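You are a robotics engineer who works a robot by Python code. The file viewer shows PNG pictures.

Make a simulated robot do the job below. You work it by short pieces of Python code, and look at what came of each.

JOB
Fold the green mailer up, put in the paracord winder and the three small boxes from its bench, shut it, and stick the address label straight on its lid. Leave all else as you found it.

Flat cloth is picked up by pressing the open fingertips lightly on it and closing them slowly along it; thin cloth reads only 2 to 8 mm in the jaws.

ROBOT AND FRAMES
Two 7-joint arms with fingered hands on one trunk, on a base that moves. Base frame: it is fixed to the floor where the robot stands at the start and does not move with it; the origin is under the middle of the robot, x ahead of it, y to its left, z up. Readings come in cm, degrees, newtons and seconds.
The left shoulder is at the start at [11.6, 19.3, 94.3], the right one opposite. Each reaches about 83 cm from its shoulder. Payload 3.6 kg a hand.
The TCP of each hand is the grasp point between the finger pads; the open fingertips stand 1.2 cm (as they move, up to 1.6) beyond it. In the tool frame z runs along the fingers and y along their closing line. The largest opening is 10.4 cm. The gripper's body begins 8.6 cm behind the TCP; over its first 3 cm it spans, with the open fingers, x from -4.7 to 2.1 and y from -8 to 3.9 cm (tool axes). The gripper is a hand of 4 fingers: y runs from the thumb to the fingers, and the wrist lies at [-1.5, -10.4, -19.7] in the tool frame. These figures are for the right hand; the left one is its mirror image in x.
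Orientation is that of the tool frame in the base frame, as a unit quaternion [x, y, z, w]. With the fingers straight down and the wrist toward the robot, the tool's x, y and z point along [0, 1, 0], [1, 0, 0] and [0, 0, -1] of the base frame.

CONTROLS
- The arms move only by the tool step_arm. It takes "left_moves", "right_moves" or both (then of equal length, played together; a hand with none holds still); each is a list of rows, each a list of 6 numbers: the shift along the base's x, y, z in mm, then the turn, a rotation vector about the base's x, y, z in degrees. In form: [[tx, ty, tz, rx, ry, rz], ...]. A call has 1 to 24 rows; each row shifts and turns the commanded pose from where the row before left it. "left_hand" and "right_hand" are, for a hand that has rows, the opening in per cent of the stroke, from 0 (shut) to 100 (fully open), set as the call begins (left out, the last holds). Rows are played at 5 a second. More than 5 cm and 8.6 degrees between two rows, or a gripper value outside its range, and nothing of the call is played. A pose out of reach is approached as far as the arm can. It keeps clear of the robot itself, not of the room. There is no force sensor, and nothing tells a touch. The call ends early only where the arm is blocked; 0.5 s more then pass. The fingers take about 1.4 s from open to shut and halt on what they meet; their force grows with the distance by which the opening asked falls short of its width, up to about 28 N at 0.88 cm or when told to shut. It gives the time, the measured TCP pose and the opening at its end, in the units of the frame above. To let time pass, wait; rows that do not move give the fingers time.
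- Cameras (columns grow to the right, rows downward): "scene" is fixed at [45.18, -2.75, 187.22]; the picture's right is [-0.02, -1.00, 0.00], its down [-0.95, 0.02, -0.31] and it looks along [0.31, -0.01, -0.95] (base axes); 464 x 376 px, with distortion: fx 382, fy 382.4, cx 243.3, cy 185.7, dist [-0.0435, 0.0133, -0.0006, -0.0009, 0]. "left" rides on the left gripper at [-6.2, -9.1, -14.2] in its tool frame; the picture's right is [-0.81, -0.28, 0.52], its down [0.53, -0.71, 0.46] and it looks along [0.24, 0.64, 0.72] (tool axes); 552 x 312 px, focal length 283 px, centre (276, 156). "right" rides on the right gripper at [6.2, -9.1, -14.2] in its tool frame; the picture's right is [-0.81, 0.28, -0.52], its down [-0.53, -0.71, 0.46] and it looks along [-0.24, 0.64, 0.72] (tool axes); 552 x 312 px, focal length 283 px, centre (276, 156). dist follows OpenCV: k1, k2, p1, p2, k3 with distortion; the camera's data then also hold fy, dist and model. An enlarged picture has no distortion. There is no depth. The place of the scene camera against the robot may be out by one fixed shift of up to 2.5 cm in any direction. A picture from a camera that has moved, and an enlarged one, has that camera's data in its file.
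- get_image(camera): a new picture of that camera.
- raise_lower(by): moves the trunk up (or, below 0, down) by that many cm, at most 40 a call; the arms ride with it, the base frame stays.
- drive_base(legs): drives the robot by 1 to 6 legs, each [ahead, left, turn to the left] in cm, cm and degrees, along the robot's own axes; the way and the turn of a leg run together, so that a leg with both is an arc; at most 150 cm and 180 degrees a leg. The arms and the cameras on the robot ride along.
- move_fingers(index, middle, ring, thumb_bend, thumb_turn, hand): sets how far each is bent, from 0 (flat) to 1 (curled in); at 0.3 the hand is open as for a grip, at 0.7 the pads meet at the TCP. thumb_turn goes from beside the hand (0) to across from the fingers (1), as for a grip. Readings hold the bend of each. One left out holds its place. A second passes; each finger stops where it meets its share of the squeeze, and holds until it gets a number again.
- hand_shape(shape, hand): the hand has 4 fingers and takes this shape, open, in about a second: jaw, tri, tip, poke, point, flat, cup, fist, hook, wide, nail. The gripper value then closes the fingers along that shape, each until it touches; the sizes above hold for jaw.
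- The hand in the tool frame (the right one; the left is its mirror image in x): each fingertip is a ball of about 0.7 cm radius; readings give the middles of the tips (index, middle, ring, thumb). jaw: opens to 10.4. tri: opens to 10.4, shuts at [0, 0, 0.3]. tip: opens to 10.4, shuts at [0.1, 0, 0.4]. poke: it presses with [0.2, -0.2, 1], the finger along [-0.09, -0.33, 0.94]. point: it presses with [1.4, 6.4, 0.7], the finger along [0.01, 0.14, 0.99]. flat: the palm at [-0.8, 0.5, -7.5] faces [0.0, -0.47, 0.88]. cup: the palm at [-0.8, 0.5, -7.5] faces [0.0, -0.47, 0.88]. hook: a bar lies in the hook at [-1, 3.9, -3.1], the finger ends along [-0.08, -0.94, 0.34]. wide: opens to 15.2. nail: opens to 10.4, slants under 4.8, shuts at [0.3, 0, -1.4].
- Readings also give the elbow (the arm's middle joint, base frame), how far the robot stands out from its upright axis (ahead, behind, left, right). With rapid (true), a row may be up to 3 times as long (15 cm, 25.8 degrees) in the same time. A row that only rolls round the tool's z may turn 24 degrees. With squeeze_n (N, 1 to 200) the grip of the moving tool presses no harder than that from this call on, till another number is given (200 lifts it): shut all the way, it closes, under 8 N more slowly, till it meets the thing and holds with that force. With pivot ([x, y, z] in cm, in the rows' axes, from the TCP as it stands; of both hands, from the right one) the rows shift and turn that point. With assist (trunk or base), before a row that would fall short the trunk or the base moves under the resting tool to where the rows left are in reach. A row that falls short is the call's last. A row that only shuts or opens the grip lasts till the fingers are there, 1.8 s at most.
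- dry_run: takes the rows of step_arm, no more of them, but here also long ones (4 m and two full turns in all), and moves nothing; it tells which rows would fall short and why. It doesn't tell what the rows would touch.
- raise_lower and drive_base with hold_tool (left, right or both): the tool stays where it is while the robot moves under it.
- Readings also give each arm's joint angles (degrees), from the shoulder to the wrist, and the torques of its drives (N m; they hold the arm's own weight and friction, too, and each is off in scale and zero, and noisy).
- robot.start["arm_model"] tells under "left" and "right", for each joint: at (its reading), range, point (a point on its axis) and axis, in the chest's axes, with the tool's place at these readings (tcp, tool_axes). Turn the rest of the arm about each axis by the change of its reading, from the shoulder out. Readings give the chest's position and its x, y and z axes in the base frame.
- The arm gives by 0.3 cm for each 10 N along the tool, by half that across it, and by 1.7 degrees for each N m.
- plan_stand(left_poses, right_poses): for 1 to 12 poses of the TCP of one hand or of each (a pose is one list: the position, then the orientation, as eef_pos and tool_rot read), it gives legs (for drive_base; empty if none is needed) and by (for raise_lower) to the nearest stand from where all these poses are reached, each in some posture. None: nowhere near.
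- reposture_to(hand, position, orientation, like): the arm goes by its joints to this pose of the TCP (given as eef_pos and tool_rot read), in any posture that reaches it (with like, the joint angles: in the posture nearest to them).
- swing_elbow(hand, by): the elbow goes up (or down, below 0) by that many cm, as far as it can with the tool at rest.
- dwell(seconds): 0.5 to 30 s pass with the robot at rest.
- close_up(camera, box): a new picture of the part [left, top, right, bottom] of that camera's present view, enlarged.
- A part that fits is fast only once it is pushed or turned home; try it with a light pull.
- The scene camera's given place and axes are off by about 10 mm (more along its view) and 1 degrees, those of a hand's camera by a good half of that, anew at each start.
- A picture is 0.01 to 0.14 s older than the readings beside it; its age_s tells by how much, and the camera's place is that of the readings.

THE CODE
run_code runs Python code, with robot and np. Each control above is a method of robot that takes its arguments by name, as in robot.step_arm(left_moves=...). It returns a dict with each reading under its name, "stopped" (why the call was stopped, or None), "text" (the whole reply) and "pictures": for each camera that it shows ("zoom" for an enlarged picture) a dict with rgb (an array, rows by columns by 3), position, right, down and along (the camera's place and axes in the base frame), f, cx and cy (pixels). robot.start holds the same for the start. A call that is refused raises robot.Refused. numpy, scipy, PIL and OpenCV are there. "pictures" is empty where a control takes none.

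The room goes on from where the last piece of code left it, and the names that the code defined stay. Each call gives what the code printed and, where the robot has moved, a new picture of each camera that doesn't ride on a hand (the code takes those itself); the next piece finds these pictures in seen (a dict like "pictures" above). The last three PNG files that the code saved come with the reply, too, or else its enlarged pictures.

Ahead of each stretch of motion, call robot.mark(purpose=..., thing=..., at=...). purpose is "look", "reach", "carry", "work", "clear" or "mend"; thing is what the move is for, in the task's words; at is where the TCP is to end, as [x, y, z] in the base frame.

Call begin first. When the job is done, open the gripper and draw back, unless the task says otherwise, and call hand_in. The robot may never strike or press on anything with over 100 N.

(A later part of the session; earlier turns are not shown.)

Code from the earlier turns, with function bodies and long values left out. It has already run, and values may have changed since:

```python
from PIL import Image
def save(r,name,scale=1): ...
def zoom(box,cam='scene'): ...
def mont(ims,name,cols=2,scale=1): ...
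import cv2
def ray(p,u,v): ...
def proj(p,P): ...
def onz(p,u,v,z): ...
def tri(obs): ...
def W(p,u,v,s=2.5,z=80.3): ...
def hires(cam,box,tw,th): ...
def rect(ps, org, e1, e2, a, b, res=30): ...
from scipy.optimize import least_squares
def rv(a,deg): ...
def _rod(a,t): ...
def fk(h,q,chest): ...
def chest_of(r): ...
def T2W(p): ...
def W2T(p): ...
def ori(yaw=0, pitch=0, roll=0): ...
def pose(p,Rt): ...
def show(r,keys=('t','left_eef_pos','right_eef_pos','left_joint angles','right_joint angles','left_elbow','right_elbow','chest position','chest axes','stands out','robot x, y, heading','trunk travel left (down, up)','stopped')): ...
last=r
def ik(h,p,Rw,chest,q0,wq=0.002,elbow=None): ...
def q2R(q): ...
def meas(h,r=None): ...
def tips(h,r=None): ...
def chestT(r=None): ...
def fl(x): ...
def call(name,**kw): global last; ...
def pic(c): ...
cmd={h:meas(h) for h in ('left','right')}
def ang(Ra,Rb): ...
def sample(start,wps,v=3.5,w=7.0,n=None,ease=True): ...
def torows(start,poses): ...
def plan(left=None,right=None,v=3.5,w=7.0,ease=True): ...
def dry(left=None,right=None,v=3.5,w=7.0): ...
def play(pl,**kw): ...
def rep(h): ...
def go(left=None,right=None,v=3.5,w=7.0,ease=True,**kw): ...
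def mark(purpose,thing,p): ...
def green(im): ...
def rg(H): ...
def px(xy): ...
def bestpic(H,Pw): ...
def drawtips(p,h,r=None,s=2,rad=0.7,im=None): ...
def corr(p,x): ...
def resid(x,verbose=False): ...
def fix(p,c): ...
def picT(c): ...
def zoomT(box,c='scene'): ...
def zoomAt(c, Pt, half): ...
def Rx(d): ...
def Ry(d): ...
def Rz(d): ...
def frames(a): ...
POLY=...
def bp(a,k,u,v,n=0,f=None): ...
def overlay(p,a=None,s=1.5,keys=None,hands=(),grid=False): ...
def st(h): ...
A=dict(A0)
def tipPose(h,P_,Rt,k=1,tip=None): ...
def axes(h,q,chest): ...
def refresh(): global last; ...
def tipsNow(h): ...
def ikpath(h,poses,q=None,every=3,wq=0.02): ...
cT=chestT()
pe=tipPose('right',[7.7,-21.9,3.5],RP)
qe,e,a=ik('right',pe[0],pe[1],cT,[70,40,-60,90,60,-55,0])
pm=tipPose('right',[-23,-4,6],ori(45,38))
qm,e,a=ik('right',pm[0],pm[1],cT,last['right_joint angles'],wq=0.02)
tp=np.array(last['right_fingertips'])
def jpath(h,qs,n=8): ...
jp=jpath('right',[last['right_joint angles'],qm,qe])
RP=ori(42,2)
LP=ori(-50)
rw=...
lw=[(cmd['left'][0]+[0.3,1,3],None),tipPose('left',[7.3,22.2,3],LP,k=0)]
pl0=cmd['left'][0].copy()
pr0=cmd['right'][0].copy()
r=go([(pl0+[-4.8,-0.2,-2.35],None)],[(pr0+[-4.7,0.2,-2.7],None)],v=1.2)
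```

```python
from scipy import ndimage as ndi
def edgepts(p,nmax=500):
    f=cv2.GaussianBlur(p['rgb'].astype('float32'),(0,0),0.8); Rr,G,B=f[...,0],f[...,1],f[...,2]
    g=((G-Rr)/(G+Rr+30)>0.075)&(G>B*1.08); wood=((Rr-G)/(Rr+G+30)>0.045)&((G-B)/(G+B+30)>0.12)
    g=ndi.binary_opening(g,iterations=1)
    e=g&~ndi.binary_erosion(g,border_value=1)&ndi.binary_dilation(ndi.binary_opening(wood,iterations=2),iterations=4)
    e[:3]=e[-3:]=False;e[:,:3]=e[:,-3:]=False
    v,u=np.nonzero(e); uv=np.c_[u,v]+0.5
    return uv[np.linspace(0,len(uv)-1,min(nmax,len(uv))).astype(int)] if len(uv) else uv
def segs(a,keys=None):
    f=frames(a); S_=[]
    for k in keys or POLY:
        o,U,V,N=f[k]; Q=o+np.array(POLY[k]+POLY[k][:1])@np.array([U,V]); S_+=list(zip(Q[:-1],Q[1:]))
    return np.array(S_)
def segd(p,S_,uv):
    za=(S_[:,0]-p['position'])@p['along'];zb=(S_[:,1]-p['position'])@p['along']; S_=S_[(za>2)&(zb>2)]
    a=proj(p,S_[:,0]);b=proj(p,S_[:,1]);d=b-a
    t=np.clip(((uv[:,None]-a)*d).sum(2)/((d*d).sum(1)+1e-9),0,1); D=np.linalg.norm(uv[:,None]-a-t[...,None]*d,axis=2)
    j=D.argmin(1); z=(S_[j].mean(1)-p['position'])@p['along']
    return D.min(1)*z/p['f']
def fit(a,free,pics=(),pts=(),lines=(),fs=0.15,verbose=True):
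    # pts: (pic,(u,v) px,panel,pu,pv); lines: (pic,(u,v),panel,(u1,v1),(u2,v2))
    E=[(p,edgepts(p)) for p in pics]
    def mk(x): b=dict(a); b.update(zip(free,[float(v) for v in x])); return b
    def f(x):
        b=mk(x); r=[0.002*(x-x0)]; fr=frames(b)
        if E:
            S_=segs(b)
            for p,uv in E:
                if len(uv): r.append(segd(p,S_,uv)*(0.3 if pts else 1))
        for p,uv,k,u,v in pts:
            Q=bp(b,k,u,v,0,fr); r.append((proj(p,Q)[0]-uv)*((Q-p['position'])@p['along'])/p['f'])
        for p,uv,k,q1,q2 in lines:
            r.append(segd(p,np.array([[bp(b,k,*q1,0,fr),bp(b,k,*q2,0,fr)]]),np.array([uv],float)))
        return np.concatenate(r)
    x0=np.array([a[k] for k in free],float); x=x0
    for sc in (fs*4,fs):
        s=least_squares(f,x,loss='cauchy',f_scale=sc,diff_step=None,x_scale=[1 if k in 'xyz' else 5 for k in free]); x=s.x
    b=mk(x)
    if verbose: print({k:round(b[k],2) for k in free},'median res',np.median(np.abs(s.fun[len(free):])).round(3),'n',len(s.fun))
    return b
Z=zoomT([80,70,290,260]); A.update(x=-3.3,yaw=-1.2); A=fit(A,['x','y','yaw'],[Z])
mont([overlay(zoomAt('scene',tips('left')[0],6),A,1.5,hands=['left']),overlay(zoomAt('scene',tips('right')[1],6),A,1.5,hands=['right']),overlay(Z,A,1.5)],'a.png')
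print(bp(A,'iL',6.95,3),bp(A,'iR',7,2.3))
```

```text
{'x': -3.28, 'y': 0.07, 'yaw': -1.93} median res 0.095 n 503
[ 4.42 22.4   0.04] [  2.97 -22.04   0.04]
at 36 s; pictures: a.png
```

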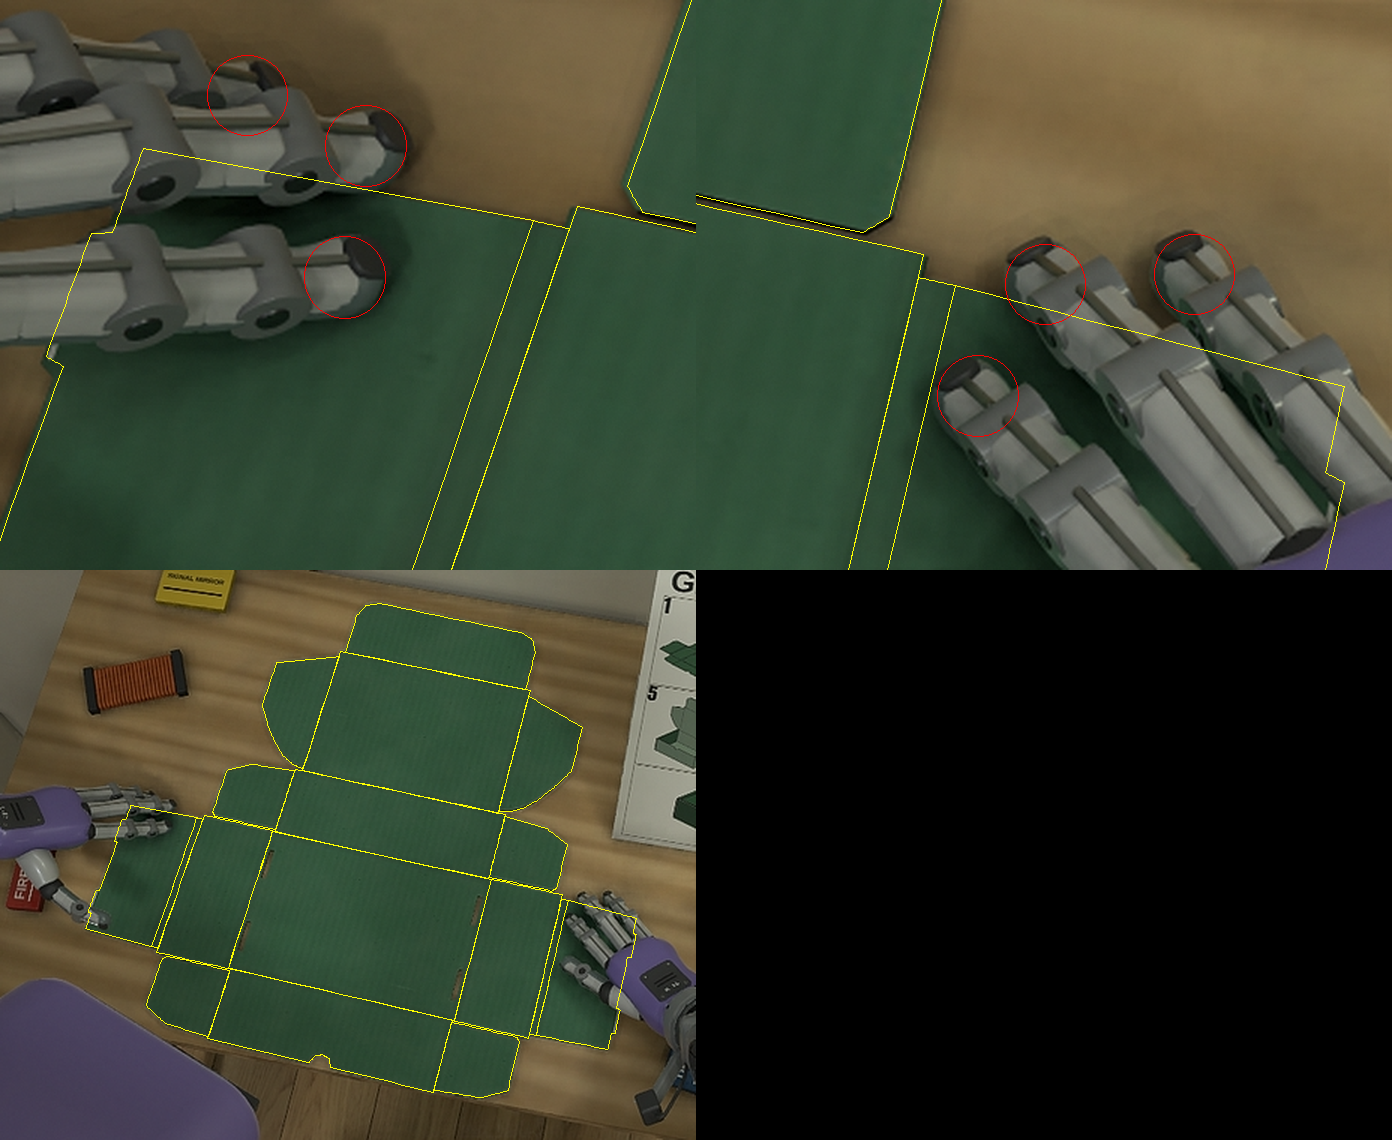

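```python
pl0=cmd['left'][0].copy(); pr0=cmd['right'][0].copy()
r=go([(pl0+[-0.3,0,-0.22],None),(pl0+[-11.3,0,-0.22],None)],[(pr0+[-0.2,0,-0.15],None),(pr0+[-9.5,0,-0.15],None)],v=1.2); st('left'); st('right')
Z=zoomT([75,85,285,275]); A.update(x=-13.3,yaw=0); A=fit(A,['x','y','yaw'],[Z])
Image.fromarray(overlay(Z,A,2.2,hands=['left','right'])).save('b.png')
```

```text
left t 38.7 at [-13.43  29.21  -0.88] err [ 0.21 -0.12  0.11] rot err [-0.9 -0.6 -0.2] w 11.67 q [74.1, 84.0, -75.6, 113.2, 95.0, -29.7, -33.5]
right t 38.7 at [-14.88 -27.64  -1.88] err [0.24 0.23 0.2 ] rot err [ 0.3 -0.8 -0.3] w 0.02 q [114.2, 84.6, -123.9, 120.0, 66.6, -17.8, 1.3]
left bend [0.1, 0.05, 0.11, 0.39, 0.1] tips [[-0.7, 8.49, -1.32], [1.06, 9.97, -1.35], [3.14, 8.48, -1.27], [-9.57, 0.66, -6.87]] tq [3.77, 11.52, 6.28, 0.26, -0.01, -0.82, -0.14] 
 tipsT [[-8.55, 22.26, 0.59], [-6.25, 22.25, 0.65], [-5.6, 24.72, 0.53], [-20.43, 22.68, 6.02]]
right bend [0.0, 0.0, 0.0, 0.7, 0.0] tips [[1.12, 9.4, -2.18], [-1.1, 10.58, -2.02], [-3.29, 9.77, -2.37], [3.91, 5.68, -4.58]] tq [3.21, 1.27, 4.48, 1.64, 0.22, -1.08, -0.05] 
 tipsT [[-8.7, -20.62, 0.76], [-6.34, -21.49, 0.67], [-5.5, -23.67, 0.99], [-13.43, -21.07, 2.95]]
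{'x': -13.62, 'y': -0.28, 'yaw': 0.58} median res 0.091 n 503
at 39 s; pictures: scene, b.png
```

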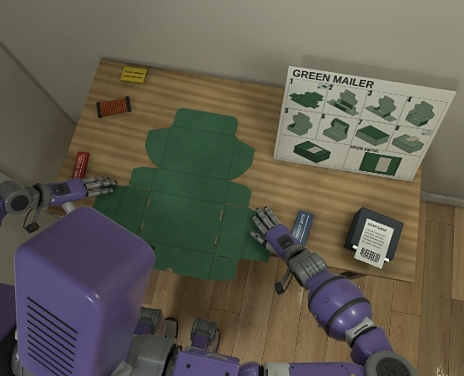

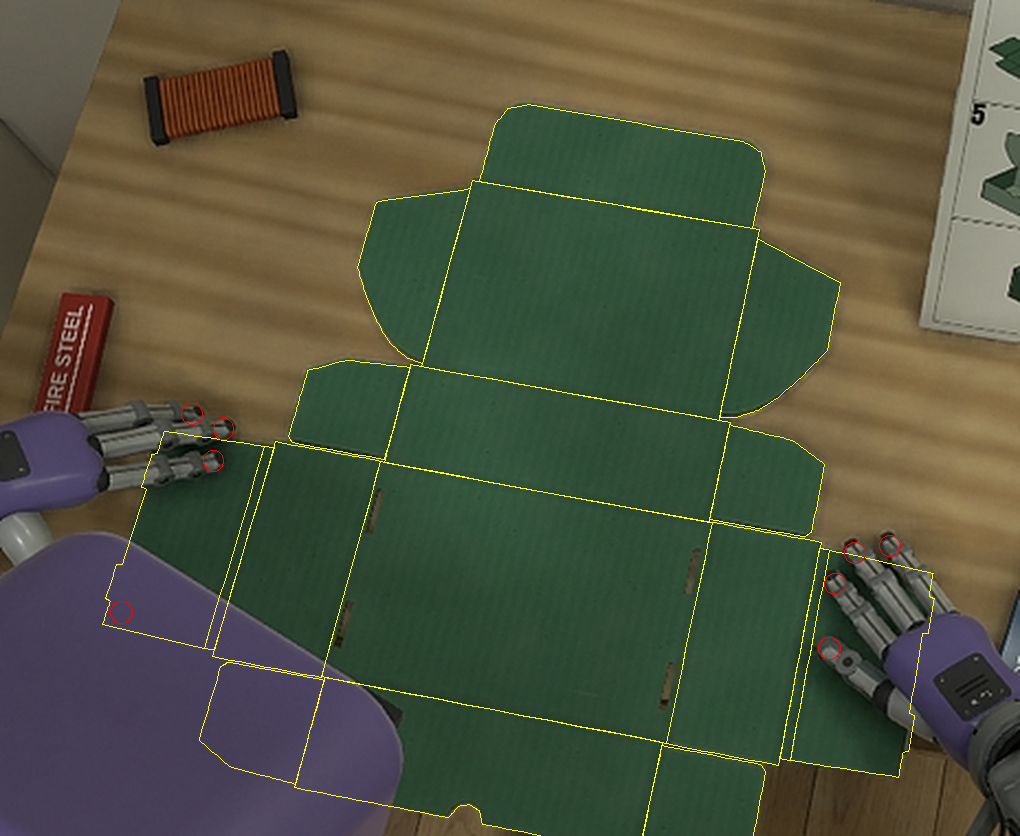

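```python
FT={'right':np.array([-1.12,10.53,-1.86]),'left':np.array([1.12,10.53,-1.86])}
def fp(h,P_,Rt): return tipPose(h,P_,Rt,tip=FT[h])
RU=ori(58,38); LU=ori(-72,16)
rw=[(cmd['right'][0]+[0.6,0,2.5],None),fp('right',[-20,-10,5],ori(55,22)),fp('right',[-31.2,3,2.5],RU),fp('right',[-31.2,4,-2.4],RU),fp('right',[-21,8,-2.2],RU)]
q=ikpath('right',sample(cmd['right'],rw),every=2)
lw=[(cmd['left'][0]+[0.6,0,2.5],None),fp('left',[8.5,19.5,3.5],LU),fp('left',[8.8,18.6,1.2],LU)]
ikpath('left',sample(cmd['left'],lw))
r=dry(lw,rw)
```

```text
0 [-14.7 -27.9  -0.5] [ 115.   86. -122.  121.   72.  -22.   -3.] 0.0 0.1 elbow [-42. -50.  34.]
   2 [-18.6 -24.    0. ] [ 111.   90. -123.  129.   64.  -13.   -2.] 0.0 0.1 elbow [-45. -51.  34.]
   4 [-23.3 -19.4  -0.4] [ 118.   93. -140.  134.   43.   -2.    8.] 0.6 1.0 elbow [-47. -51.  33.]
   5 [-25.7 -17.2  -0.6] [ 114.   91. -144.  134.   76.    8.  -31.] 0.6 1.3 elbow [-46. -51.  33.]
   6 [-27.6 -14.6  -1.4] [ 105.   84. -144.  136.   94.   20.  -53.] 0.1 0.3 elbow [-43. -50.  32.]
   8 [-31.2  -9.4  -3.1] [  87.   70. -139.  135.   96.   38.  -63.] 0.0 0.0 elbow [-38. -48.  27.]
   10 [-34.8  -4.2  -4.9] [  72.   58. -134.  129.   93.   49.  -68.] 0.0 0.0 elbow [-36. -45.  21.]
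   12 [-35.9  -1.6  -9.8] [  63.   48. -130.  117.   89.   53.  -64.] 0.0 0.0 elbow [-36. -41.  16.]
   14 [-30.3   0.7 -10.2] [  67.   45. -124.  114.   95.   47.  -62.] 0.0 0.0 elbow [-34. -40.  16.]
   16 [-25.7   2.5 -10.1] [  70.   43. -119.  111.  100.   42.  -60.] 0.0 0.0 elbow [-32. -39.  16.]
   0 [-13.3  29.3   0.6] [ 76.  85. -74. 114.  94. -33. -31.] 0.0 0.0 elbow [-42.  50.  32.]
   3 [-4.3 28.8  0.2] [ 76.  68. -66.  88. 118. -46. -64.] 0.0 0.1 elbow [-36.  47.  27.]
   6 [ 4.6 28.  -2. ] [ 84.  43. -60.  43. 125. -70. -94.] 0.1 0.1 elbow [-26.  39.  23.]
   7 [ 4.8 27.4 -3.5] [ 83.  40. -60.  39. 125. -70. -97.] 0.0 0.0 elbow [-25.  37.  22.]
dry 17 rows: every row is in reach
left fingertips at the last pose, as now bent (base frame): [[93.9, 30.0, 80.2], [95.8, 28.7, 80.6], [97.7, 30.3, 80.1], [84.2, 38.3, 83.4]]
right fingertips at the last pose, as now bent (base frame): [[62.1, 25.3, 77.4], [64.5, 24.5, 78.0], [65.4, 22.3, 77.9], [57.0, 24.1, 77.1]]
at 39 s; pictures: scene
```

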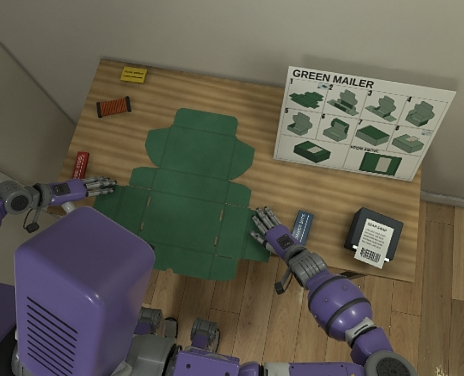

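```python
RU=ori(50,45)
mark('reach','green mailer: under the front edge and beside the lid',fp('right',[-21.5,9,-2],RU)[0])
call('move_fingers',hand='left',index=0.0,middle=0.0,ring=0.0)
rw=[(cmd['right'][0]+[0.6,0,2.5],None),fp('right',[-20,-10,5.5],ori(54,22)),fp('right',[-31.2,3,3],ori(53,40)),fp('right',[-31.2,4,-2.2],RU),fp('right',[-21.5,9,-1.8],RU)]
lw=[(cmd['left'][0]+[0.6,0,2.5],None),fp('left',[8.5,19.8,4],LU),fp('left',[8.8,18.6,1.3],LU)]
r=dry(lw,rw)
if 'every row is in reach' in r['text']:
    r=go(lw,rw); st('left'); st('right')
    mont([overlay(picT('left'),A,1.6,hands=['left']),overlay(picT('right'),A,1.6,hands=['right'])],'a.png')
    Image.fromarray(overlay(zoomT([75,85,285,295]),A,2.2,hands=['left','right'])).save('b.png')
```

```text
dry 17 rows: every row is in reach
left fingertips at the last pose, as now bent (base frame): [[93.5, 29.3, 81.8], [95.9, 28.4, 81.5], [98.0, 29.6, 81.7], [84.2, 38.3, 83.5]]
right fingertips at the last pose, as now bent (base frame): [[62.1, 26.8, 77.6], [64.2, 25.6, 78.3], [64.9, 23.3, 78.1], [56.8, 26.4, 76.8]]
left t 44.9 at [ 4.8  27.5  -3.42] err [ 0.04  0.11 -0.03] rot err [-0.  -0.3  0.2] w 11.62 q [84.0, 39.8, -61.9, 37.4, 126.9, -69.6, -97.8]
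right t 44.9 at [-26.11   5.03 -10.7 ] err [ 0.19  0.   -0.14] rot err [-0.   0.1 -0. ] w 0.02 q [59.4, 36.4, -114.7, 104.3, -85.8, -53.3, 120.4]
left bend [0.0, 0.0, 0.0, 0.39, 0.1] tips [[-1.16, 9.65, -2.47], [1.14, 10.61, -1.92], [3.31, 9.79, -2.39], [-9.57, 0.66, -6.87]] tq [11.71, 7.42, 6.47, 2.36, 0.91, -0.26, 0.02] 
 tipsT [[6.36, 18.98, 1.63], [8.88, 18.68, 1.38], [10.66, 20.23, 1.61], [-4.71, 25.71, 3.32]]
right bend [0.0, 0.0, 0.0, 0.7, 0.0] tips [[1.22, 9.59, -2.4], [-1.04, 10.6, -1.83], [-3.29, 9.77, -2.37], [3.91, 5.68, -4.58]] tq [3.96, 1.71, 3.85, 5.23, -0.51, -0.77, 0.06] 
 tipsT [[-23.77, 9.71, -2.23], [-21.32, 9.11, -1.92], [-20.22, 6.93, -2.12], [-28.6, 8.14, -3.44]]
at 45 s; pictures: scene, a.png, b.png
```

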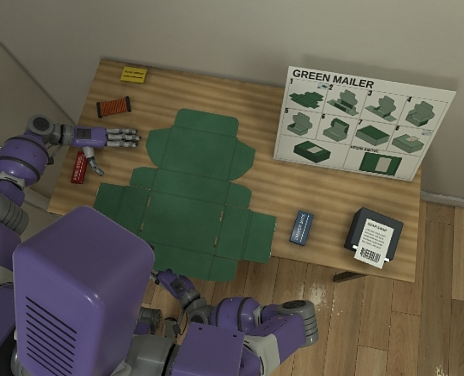

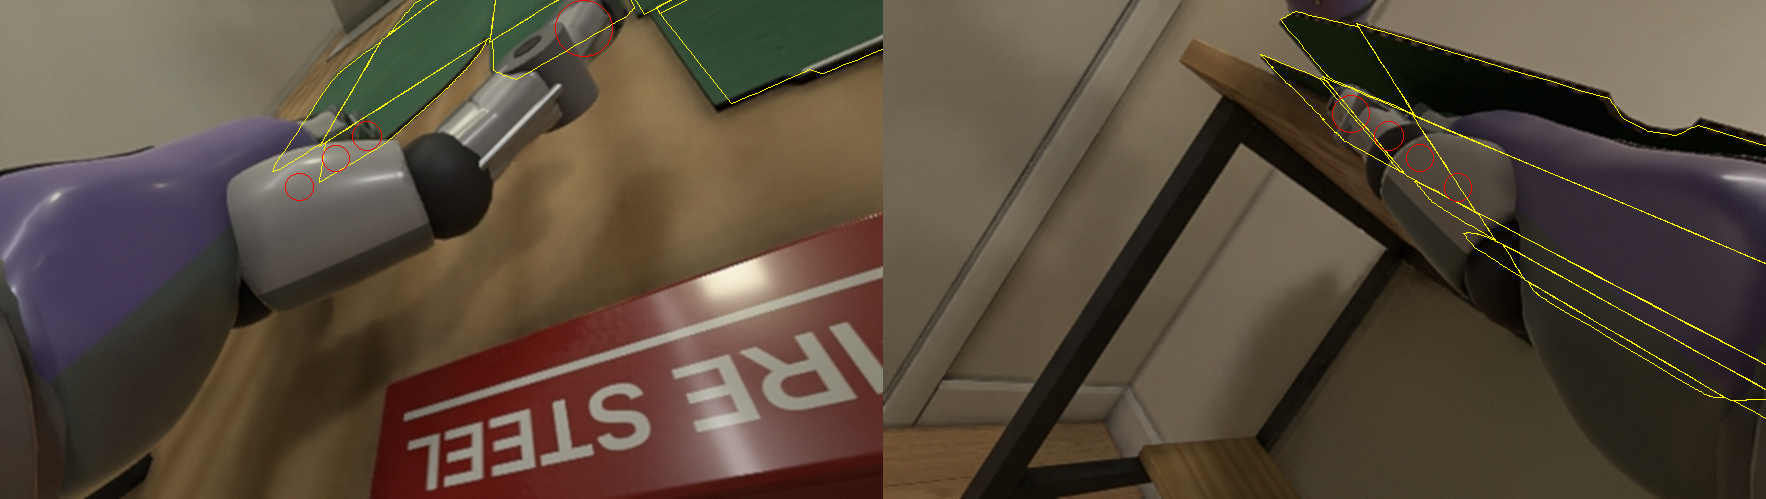

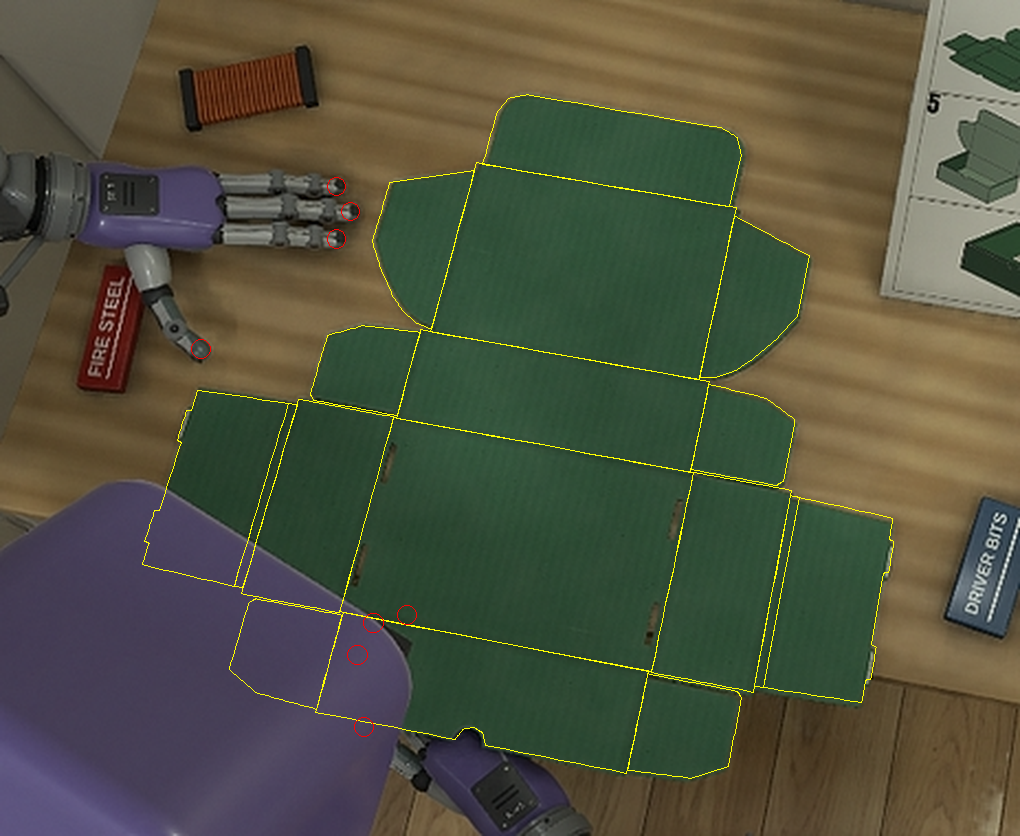

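```python
mark('work','green mailer: tilt it to get under the lid',fp('right',[-21,10,5.2],RU)[0])
r=go(right=[fp('right',[-21.4,10,-0.9],RU),fp('right',[-21,10,5.2],RU)],v=1.2); st('right')
Z=zoomT([75,85,285,295]); PL=picT('left'); PR=picT('right')
A1=fit(dict(A,z=4,pitch=6,roll=3),['x','y','z','yaw','pitch','roll','B','lid','oR','oL'],[Z])
mont([overlay(PL,A1,1.6,hands=['left']),overlay(PR,A1,1.6,hands=['right'])],'a.png')
Image.fromarray(overlay(Z,A1,2.2,hands=['left','right'])).save('b.png')
```

```text
right t 46.9 at [-26.01   5.94  -3.76] err [-0.21 -0.08 -0.2 ] rot err [-0.1  0.1 -0.1] w 0.02 q [62.6, 40.8, -112.5, 120.4, -74.7, -51.5, 105.8]
right bend [0.0, 0.0, 0.0, 0.7, 0.0] tips [[1.22, 9.59, -2.4], [-1.01, 10.58, -1.85], [-3.29, 9.77, -2.37], [3.91, 5.68, -4.58]] tq [3.87, 2.06, 4.06, 5.9, -0.84, -0.61, 0.1] 
 tipsT [[-23.65, 10.63, 4.7], [-21.24, 10.03, 5.01], [-20.11, 7.84, 4.81], [-28.49, 9.07, 3.49]]
{'x': -13.37, 'y': -0.15, 'z': 3.81, 'yaw': 0.02, 'pitch': 7.55, 'roll': 5.83, 'B': 3.71, 'lid': -0.94, 'oR': 0.14, 'oL': 0.55} median res 0.05 n 510
at 47 s; pictures: scene, a.png, b.png
```

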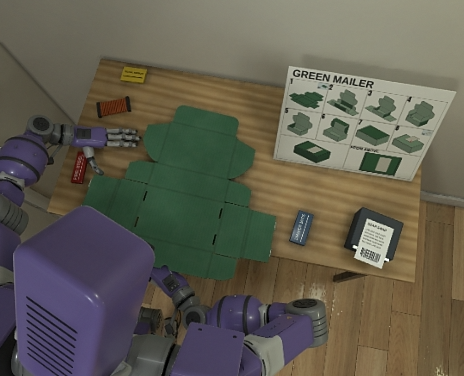

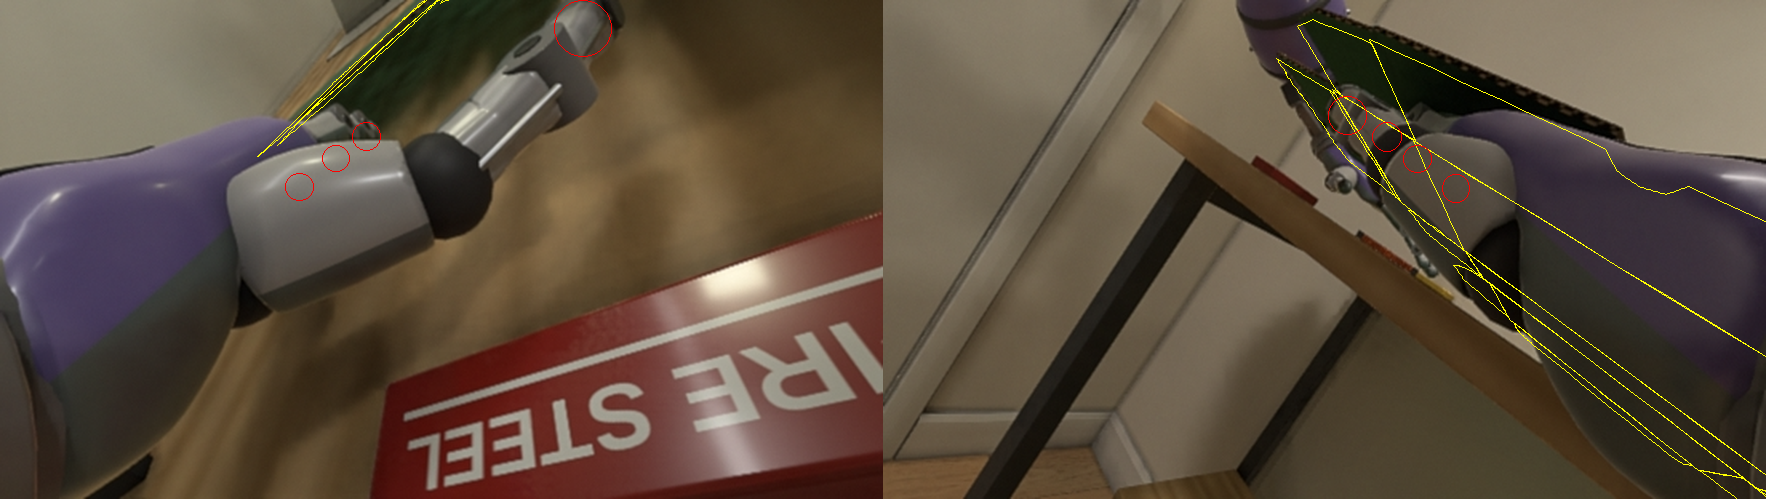

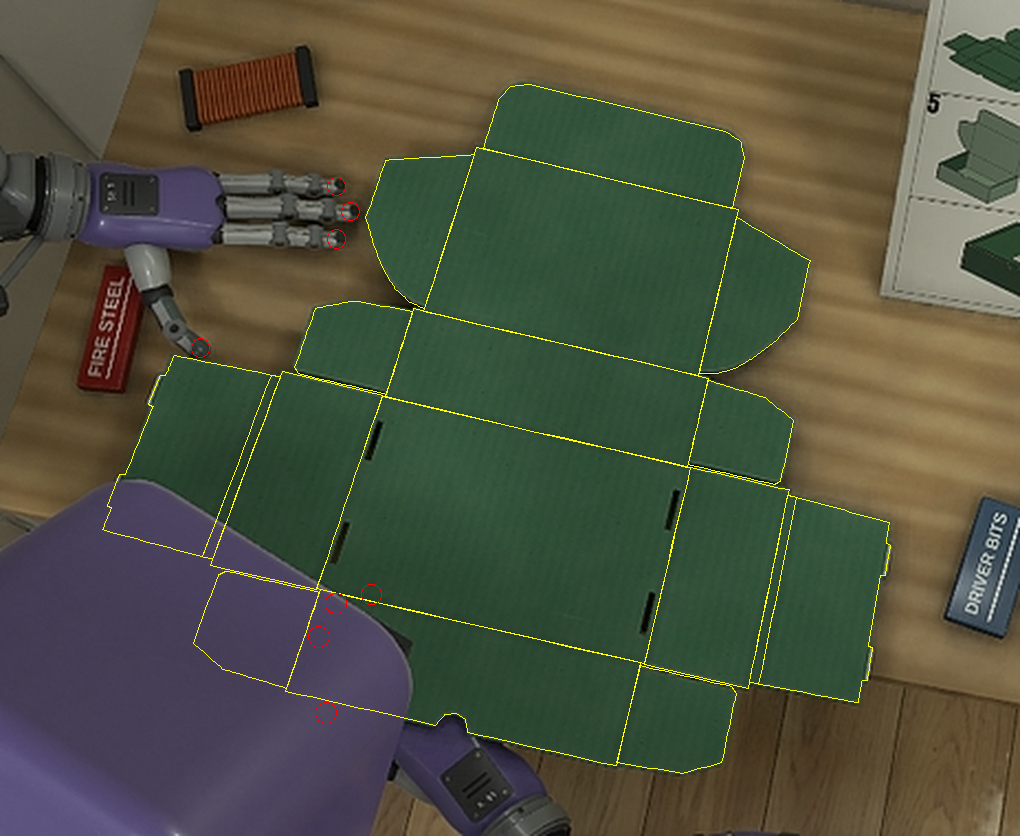

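```python
print(bp(A1,'dL',9,6.35),bp(A1,'dL',9,0),bp(A1,'iL',6.8,7),bp(A1,'eBL',0.6,6.9))
lw=[fp('left',[9.2,16,1.15],LU),fp('left',[9.6,13.2,1.3],LU)]
dry(left=lw)
mark('reach','green mailer, lid',lw[-1][0])
r=go(left=lw,v=1.6); st('left')
RH=ori(42,2)
rw=[fp('right',[-21.6,9,-3],RU)+(2.0,),fp('right',[-31.5,3,-3.2],RU),fp('right',[-31.3,1,4],ori(48,36)),fp('right',[-21,-1,6],ori(44,16)),fp('right',[-13,-1.5,5],RH)]
ikpath('right',sample(cmd['right'],rw)); r=dry(right=rw)
Z=zoomT([75,85,285,295]); Image.fromarray(overlay(Z,A1,2.2,hands=['left','right'])).save('b.png')
save(picT('left'),'a.png',1.6)
```

```text
[10.4  16.53  3.29] [10.32 10.22  2.65] [-6.27 26.28  5.74] [-5.13 17.94  4.62]
dry 2 rows: every row is in reach
left fingertips at the last pose, as now bent (base frame): [[93.1, 23.8, 81.8], [95.5, 22.9, 81.5], [97.6, 24.0, 81.8], [83.8, 32.9, 83.5]]
left t 48.8 at [ 5.5  22.1  -3.48] err [-0.07  0.11 -0.09] rot err [ 0.  -0.   0.1] w 11.62 q [84.2, 39.3, -65.9, 47.0, 126.6, -61.4, -90.6]
left bend [0.0, 0.0, 0.0, 0.39, 0.1] tips [[-1.16, 9.65, -2.47], [1.14, 10.61, -1.92], [3.31, 9.79, -2.39], [-9.57, 0.66, -6.87]] tq [11.31, 5.9, 8.28, 2.05, 0.95, -0.11, -0.02] 
 tipsT [[7.06, 13.57, 1.55], [9.58, 13.26, 1.29], [11.35, 14.81, 1.52], [-4.0, 20.33, 3.3]]
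   0 [-25.9   5.9  -4.6] [  62.   40. -112.  118.  -76.  -51.  107.] 0.0 0.0 elbow [-34. -37.  14.]
   3 [-26.3   5.2 -10.5] [  58.   37. -113.  105.  -86.  -52.  119.] 0.0 0.0 elbow [-35. -36.  12.]
   6 [-33.4   0.8 -11.9] [  51.   42. -117.  105.  -97.  -59.  122.] 0.0 0.0 elbow [-39. -38.  12.]
   9 [-37.   -3.3  -5.2] [  49.   57. -119.  127.  -90.  -56.  106.] 0.0 0.1 elbow [-42. -44.  17.]
   11 [-32.7  -5.4  -1.1] [  59.   64. -116.  144.  -59.  -51.   86.] 0.3 0.4 elbow [-40. -46.  21.]
   12 [-29.8  -6.5   0.6] [  68.   65. -113.  144.  -42.  -47.   82.] 2.7 2.5 elbow [-38. -47.  23.]
   13 [-26.6  -7.1   1.7] [  83.   63. -112.  144.  -14.  -47.   73.] 3.4 2.5 elbow [-34. -46.  25.]
   14 [-23.2  -7.5   2.4] [  96.   59. -111.  144.   12.  -53.   66.] 2.1 1.5 elbow [-31. -45.  28.]
   15 [-21.5  -7.7   2.8] [ 101.   57. -110.  144.   21.  -56.   64.] 1.0 0.8 elbow [-29. -44.  29.]
dry 16 rows: right hand would fall short: row 13, 14, 15, 16 (row 13: joint 4 at its end (1 is at the shoulder); short by 3.5 cm and 7.0 degrees; the last pose is in reach with the trunk moved by 5.0 cm; with assist the robot looks for a place from which the rows are in reach)
right fingertips at the last pose, as now bent (base frame): [[68.3, 15.0, 85.5], [70.0, 13.5, 84.6], [70.7, 11.2, 85.6], [63.5, 15.5, 87.7]]
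at 49 s; pictures: scene, b.png, a.png
```

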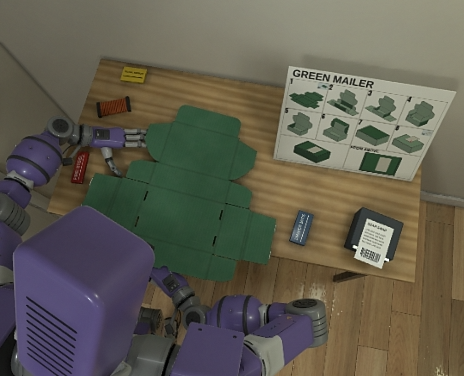

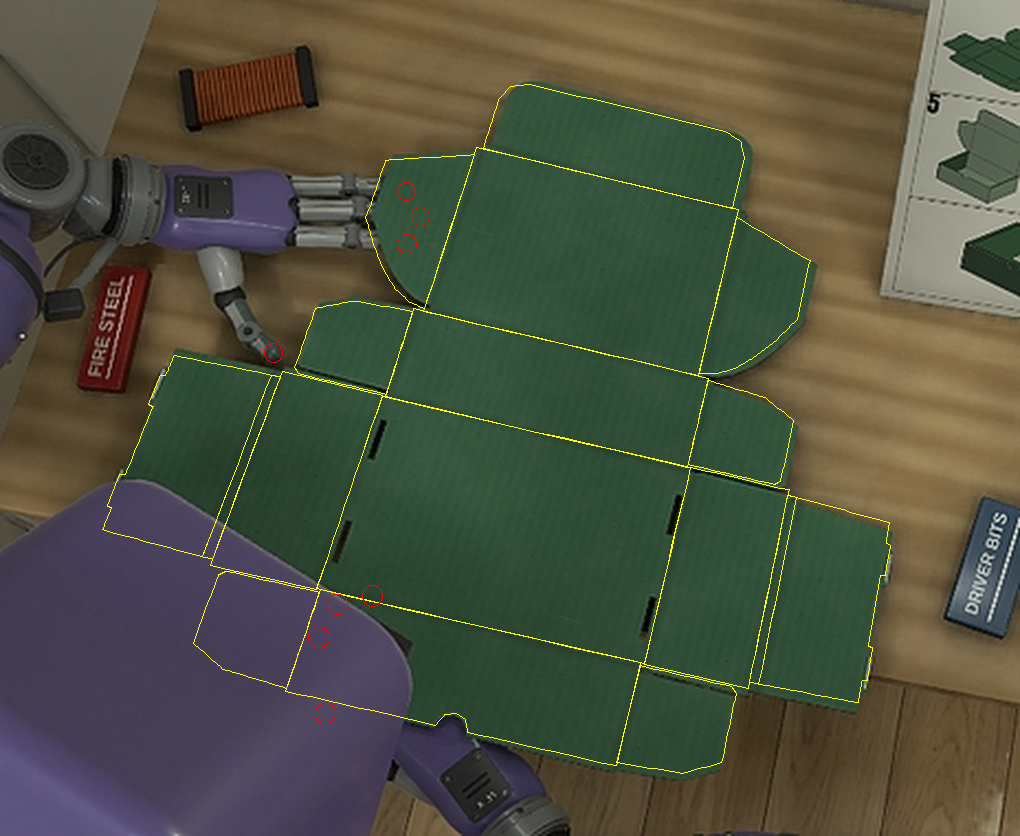

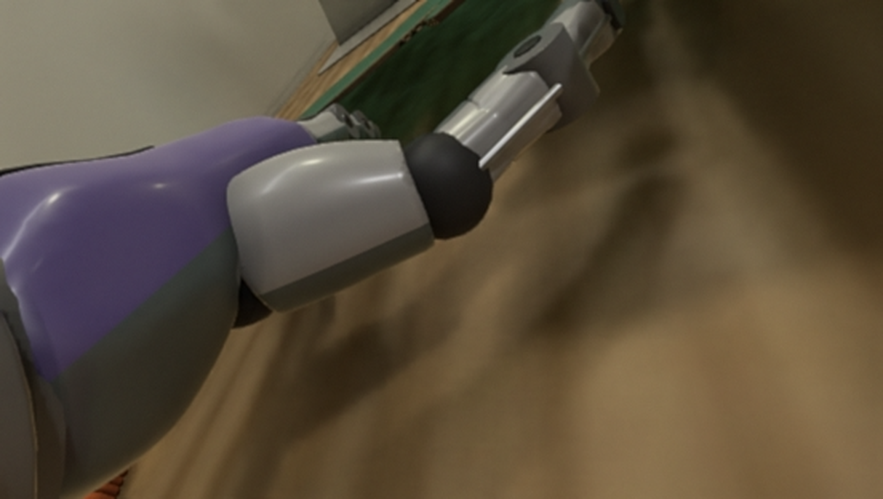

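```python
RH=ori(58,8)
rw=[fp('right',[-21.6,9,-3],RU)+(2.0,),fp('right',[-31.3,4,-3.2],ori(58,45)),fp('right',[-31.2,2,4],ori(62,40)),fp('right',[-21,0,5.5],ori(62,27)),fp('right',[-13,-1.5,4.5],RH)]
ikpath('right',sample(cmd['right'],rw)); r=dry(right=rw)
```

```text
0 [-25.9   5.9  -4.5] [  62.   40. -112.  119.  -76.  -51.  107.] 0.0 0.0 elbow [-34. -37.  14.]
   3 [-26.3   5.2 -10.2] [  58.   37. -113.  106.  -86.  -52.  119.] 0.0 0.0 elbow [-35. -36.  12.]
   6 [-32.6   1.2 -11.9] [  56.   43. -119.  105.  -99.  -54.  126.] 0.0 0.0 elbow [-37. -39.  13.]
   9 [-35.4  -3.   -5.7] [  61.   59. -122.  123. -101.  -43.  122.] 0.0 0.0 elbow [-39. -45.  19.]
   12 [-27.8  -6.3  -1.6] [  78.   70. -117.  135.  -70.  -23.  107.] 0.1 0.2 elbow [-38. -48.  26.]
   15 [-20.5  -9.1   0.8] [ 125.   58. -144.  138.  -10.  -26.   81.] 0.0 0.1 elbow [-29. -45.  35.]
   16 [-19.3  -9.5   1.2] [ 130.   55. -146.  137.   -2.  -26.   79.] 0.0 0.0 elbow [-28. -44.  37.]
dry 17 rows: every row is in reach
right fingertips at the last pose, as now bent (base frame): [[67.9, 14.4, 84.9], [70.1, 13.4, 84.1], [71.3, 11.3, 85.1], [63.0, 13.3, 86.7]]
at 49 s; pictures: scene
```

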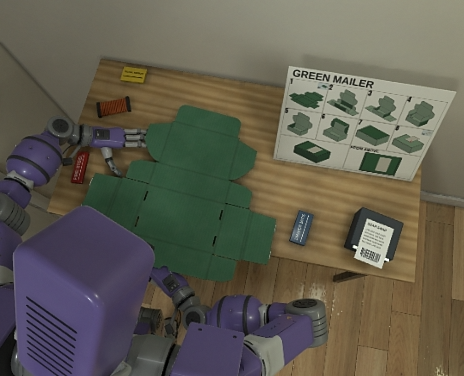

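```python
rw=[fp('right',[-21.6,9,-3],RU)+(1.6,),fp('right',[-32,4,-3.2],ori(58,45)),fp('right',[-32,2,4.5],ori(62,40)),fp('right',[-21,0,6],ori(62,27)),fp('right',[-13,-1.5,4.5],RH)]
r=dry(right=rw)
if 'every row is in reach' in r['text']:
    mark('reach','green mailer, base: hold it down',fp('right',[-13,-1.5,0.6],RH)[0])
    r=go(right=rw); st('right')
    Z=zoomT([75,85,285,295]); PR=picT('right')
    A1=fit(dict(A1,z=1.2,pitch=-2,roll=4,yaw=-1),['x','y','z','yaw','pitch','roll','B','lid','oR','oL','dL'],[Z,PR])
    Image.fromarray(overlay(PR,A1,1.8,hands=['right'])).save('a.png')
    Image.fromarray(overlay(Z,A1,2.2,hands=['left','right'])).save('b.png')
```

```text
dry 18 rows: every row is in reach
right fingertips at the last pose, as now bent (base frame): [[67.9, 14.4, 84.9], [70.1, 13.4, 84.1], [71.3, 11.4, 85.0], [63.0, 13.4, 86.6]]
right t 53.0 at [-19.33  -9.61   0.91] err [ 0.01 -0.08 -0.28] rot err [-0.1 -0.2  0.1] w 0.02 q [120.6, 60.7, -134.5, 136.3, 11.9, -26.3, 60.6]
right bend [0.0, 0.01, 0.01, 0.7, 0.0] tips [[1.24, 9.66, -2.47], [-1.02, 10.32, -1.45], [-3.29, 9.69, -2.42], [3.91, 5.68, -4.58]] tq [7.13, 0.37, 6.91, 3.42, -0.2, 0.41, 0.08] 
 tipsT [[-15.52, -1.12, 4.7], [-13.18, -1.64, 3.79], [-11.65, -3.48, 4.67], [-20.03, -3.3, 6.22]]
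{'x': -13.37, 'y': -0.15, 'z': 1.2, 'yaw': -1.0, 'pitch': -2.0, 'roll': 4.0, 'B': 3.71, 'lid': -0.94, 'oR': 0.14, 'oL': 0.55, 'dL': -0.0} median res 0.543 n 902
at 53 s; pictures: scene, a.png, b.png
```

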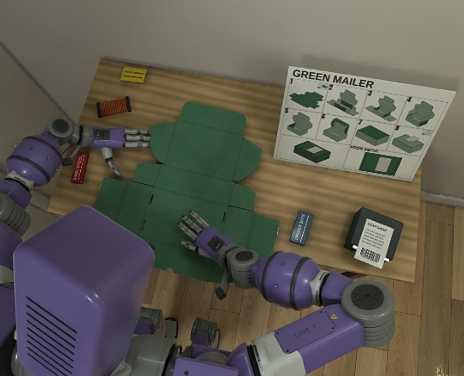

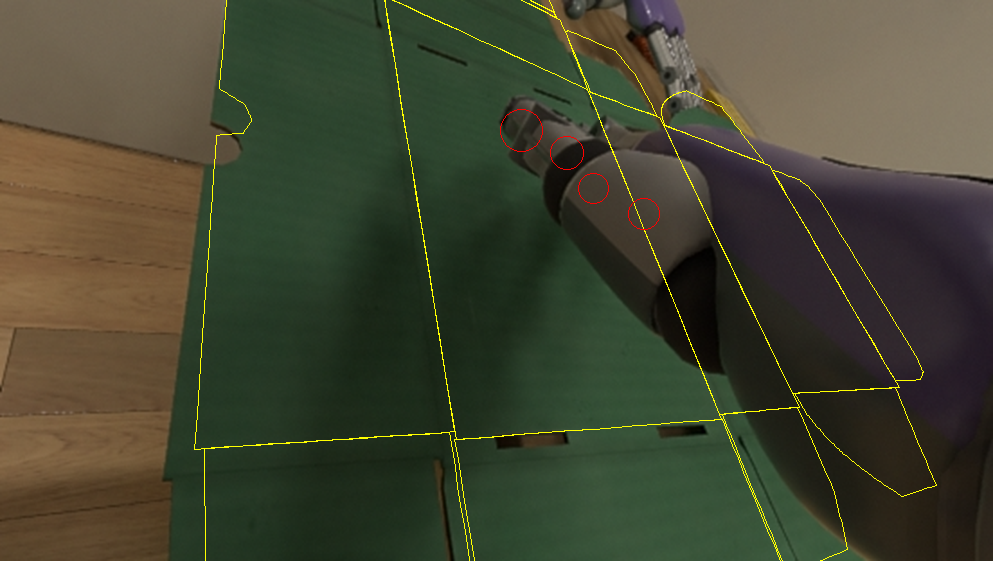

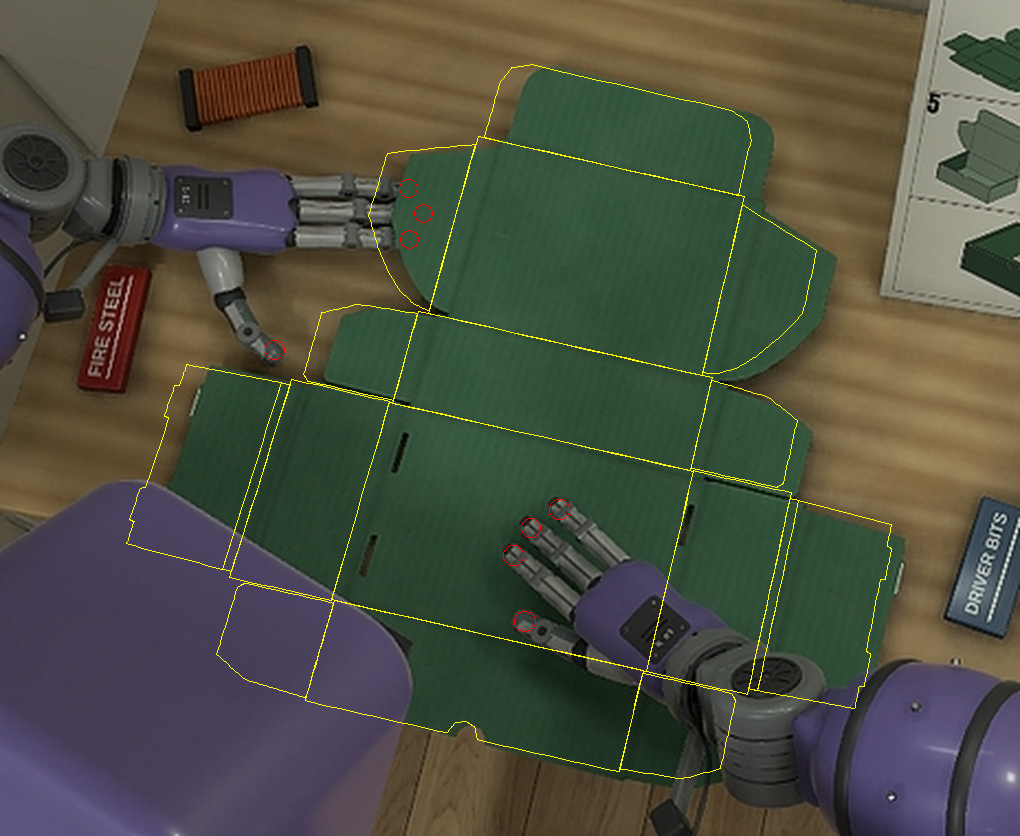

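```python
def fit(a,free,pics=(),pts=(),lines=(),fs=0.12,verbose=True,we=None):
    E=[(p,edgepts(p,300)) for p in pics]; we=we if we is not None else (0.3 if (pts or lines) else 1)
    def mk(x): b=dict(a); b.update(zip(free,[float(v) for v in x])); return b
    def f(x):
        b=mk(x); r=[0.004*(x-x0)]; fr=frames(b)
        if E:
            S_=segs(b)
            for p,uv in E:
                if len(uv): r.append(segd(p,S_,uv)*we)
        for p,uv,k,u,v in pts:
            Q=bp(b,k,u,v,0,fr); r.append((proj(p,Q)[0]-uv)*((Q-p['position'])@p['along'])/p['f'])
        for p,uv,k,q1,q2 in lines:
            r.append(segd(p,np.array([[bp(b,k,*q1,0,fr),bp(b,k,*q2,0,fr)]]),np.array([uv],float)))
        return np.concatenate(r)
    x0=np.array([a[k] for k in free],float); x=x0.copy(); sc_=np.array([1 if k in ('x','y','z') else 4 for k in free],float)
    for sc in (fs*10,fs*3,fs):
        lam=1e-2
        for it in range(15):
            r=f(x); wgt=1/np.sqrt(1+(r/sc)**2); c0=np.log1p((r/sc)**2).sum()
            J=np.array([(f(x+np.eye(len(x))[i]*sc_[i]*0.01)-r)/0.01 for i in range(len(x))]).T*wgt[:,None]
            H=J.T@J; ok=False
            for t in range(6):
                dx=-np.linalg.solve(H+lam*np.eye(len(x)),J.T@(r*wgt))*sc_
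                if np.log1p((f(x+dx)/sc)**2).sum()<c0: x=x+dx; lam/=3; ok=True; break
                lam*=8
            if not ok or np.abs(dx/sc_).max()<0.003: break
    b=mk(x); r=f(x)[len(x):]
    if verbose: print({k:round(b[k],2) for k in free},'median res',np.median(np.abs(r)).round(3),'n',len(r))
    return b
A1=fit(dict(A1,y=-1.5,z=0.5,pitch=-3,roll=0,B=0,lid=0),['x','y','z','yaw','pitch','roll','B','lid','oR','oL','dL'],[Z,PR])
mont([overlay(PR,A1,1.5,hands=['right']),overlay(Z,A1,1.8,hands=['left','right'])],'a.png')
print(bp(A1,'dL',9,6.35),bp(A1,'dL',9,0))
```

```text
{'x': -13.54, 'y': -1.03, 'z': 1.22, 'yaw': -2.99, 'pitch': -3.67, 'roll': 0.43, 'B': 1.7, 'lid': -0.38, 'oR': -6.08, 'oL': -0.82, 'dL': 4.42} median res 0.063 n 600
[10.85 14.54  3.77] [10.56  8.22  3.24]
at 53 s; pictures: a.png
```

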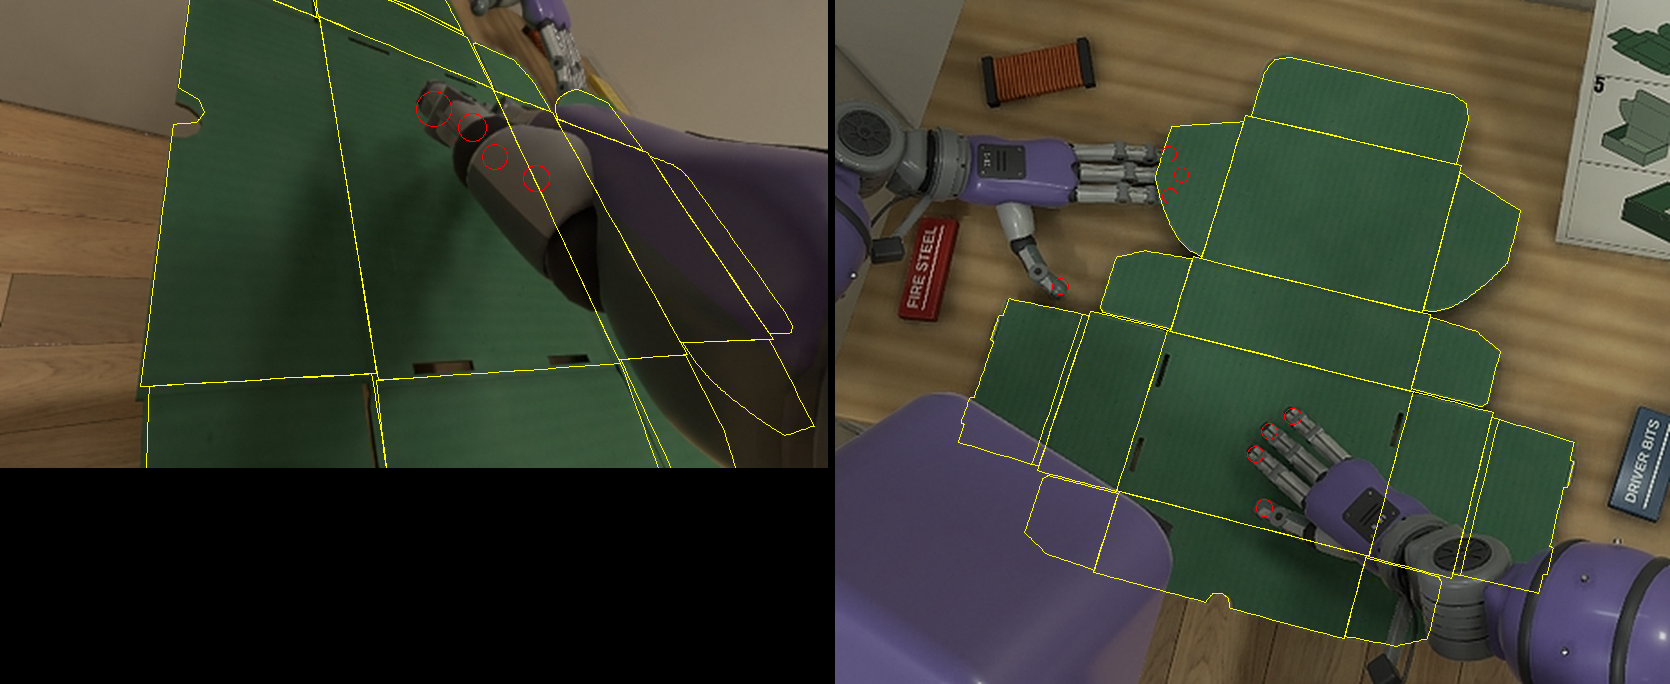

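```python
mark('work','green mailer, base: hold it down',fp('right',[-12.6,-0.5,0.1],RH)[0])
r=go(right=[fp('right',[-12.6,-0.5,1.6],RH)+(1.6,),fp('right',[-12.6,-0.5,0.1],RH)+(0.6,)]); st('right')
Z=zoomT([75,85,285,295]); PR=picT('right')
A=fit(dict(A,x=-13.5,y=-1.2,yaw=-3,B=7,dL=8),['x','y','yaw','B','lid','dL'],[Z])
mont([overlay(PR,A,1.5,hands=['right']),overlay(Z,A,1.8,hands=['left','right'])],'a.png')
print(bp(A,'dL',9,6.35),bp(A,'dL',9,0))
```

```text
right t 54.8 at [-18.84  -8.44  -3.13] err [0.1  0.09 0.08] rot err [ 0.8 -1.  -0.1] w 0.02 q [106.4, 58.2, -126.0, 130.1, 3.6, -26.2, 63.1]
right bend [0.0, 0.0, 0.01, 0.7, 0.0] tips [[1.24, 9.66, -2.47], [-1.1, 10.83, -2.1], [-3.29, 9.69, -2.42], [3.91, 5.68, -4.58]] tq [5.56, 1.45, 5.29, 2.78, 0.05, 0.12, 0.07] 
 tipsT [[-15.06, -0.02, 0.85], [-12.43, -0.24, 0.69], [-11.2, -2.4, 0.84], [-19.6, -2.21, 2.27]]
{'x': -13.25, 'y': -0.89, 'yaw': -3.59, 'B': 5.98, 'lid': 5.26, 'dL': 10.12} median res 0.062 n 300
[10.99 14.37  3.64] [10.82  8.12  2.55]
at 55 s; pictures: scene, a.png
```

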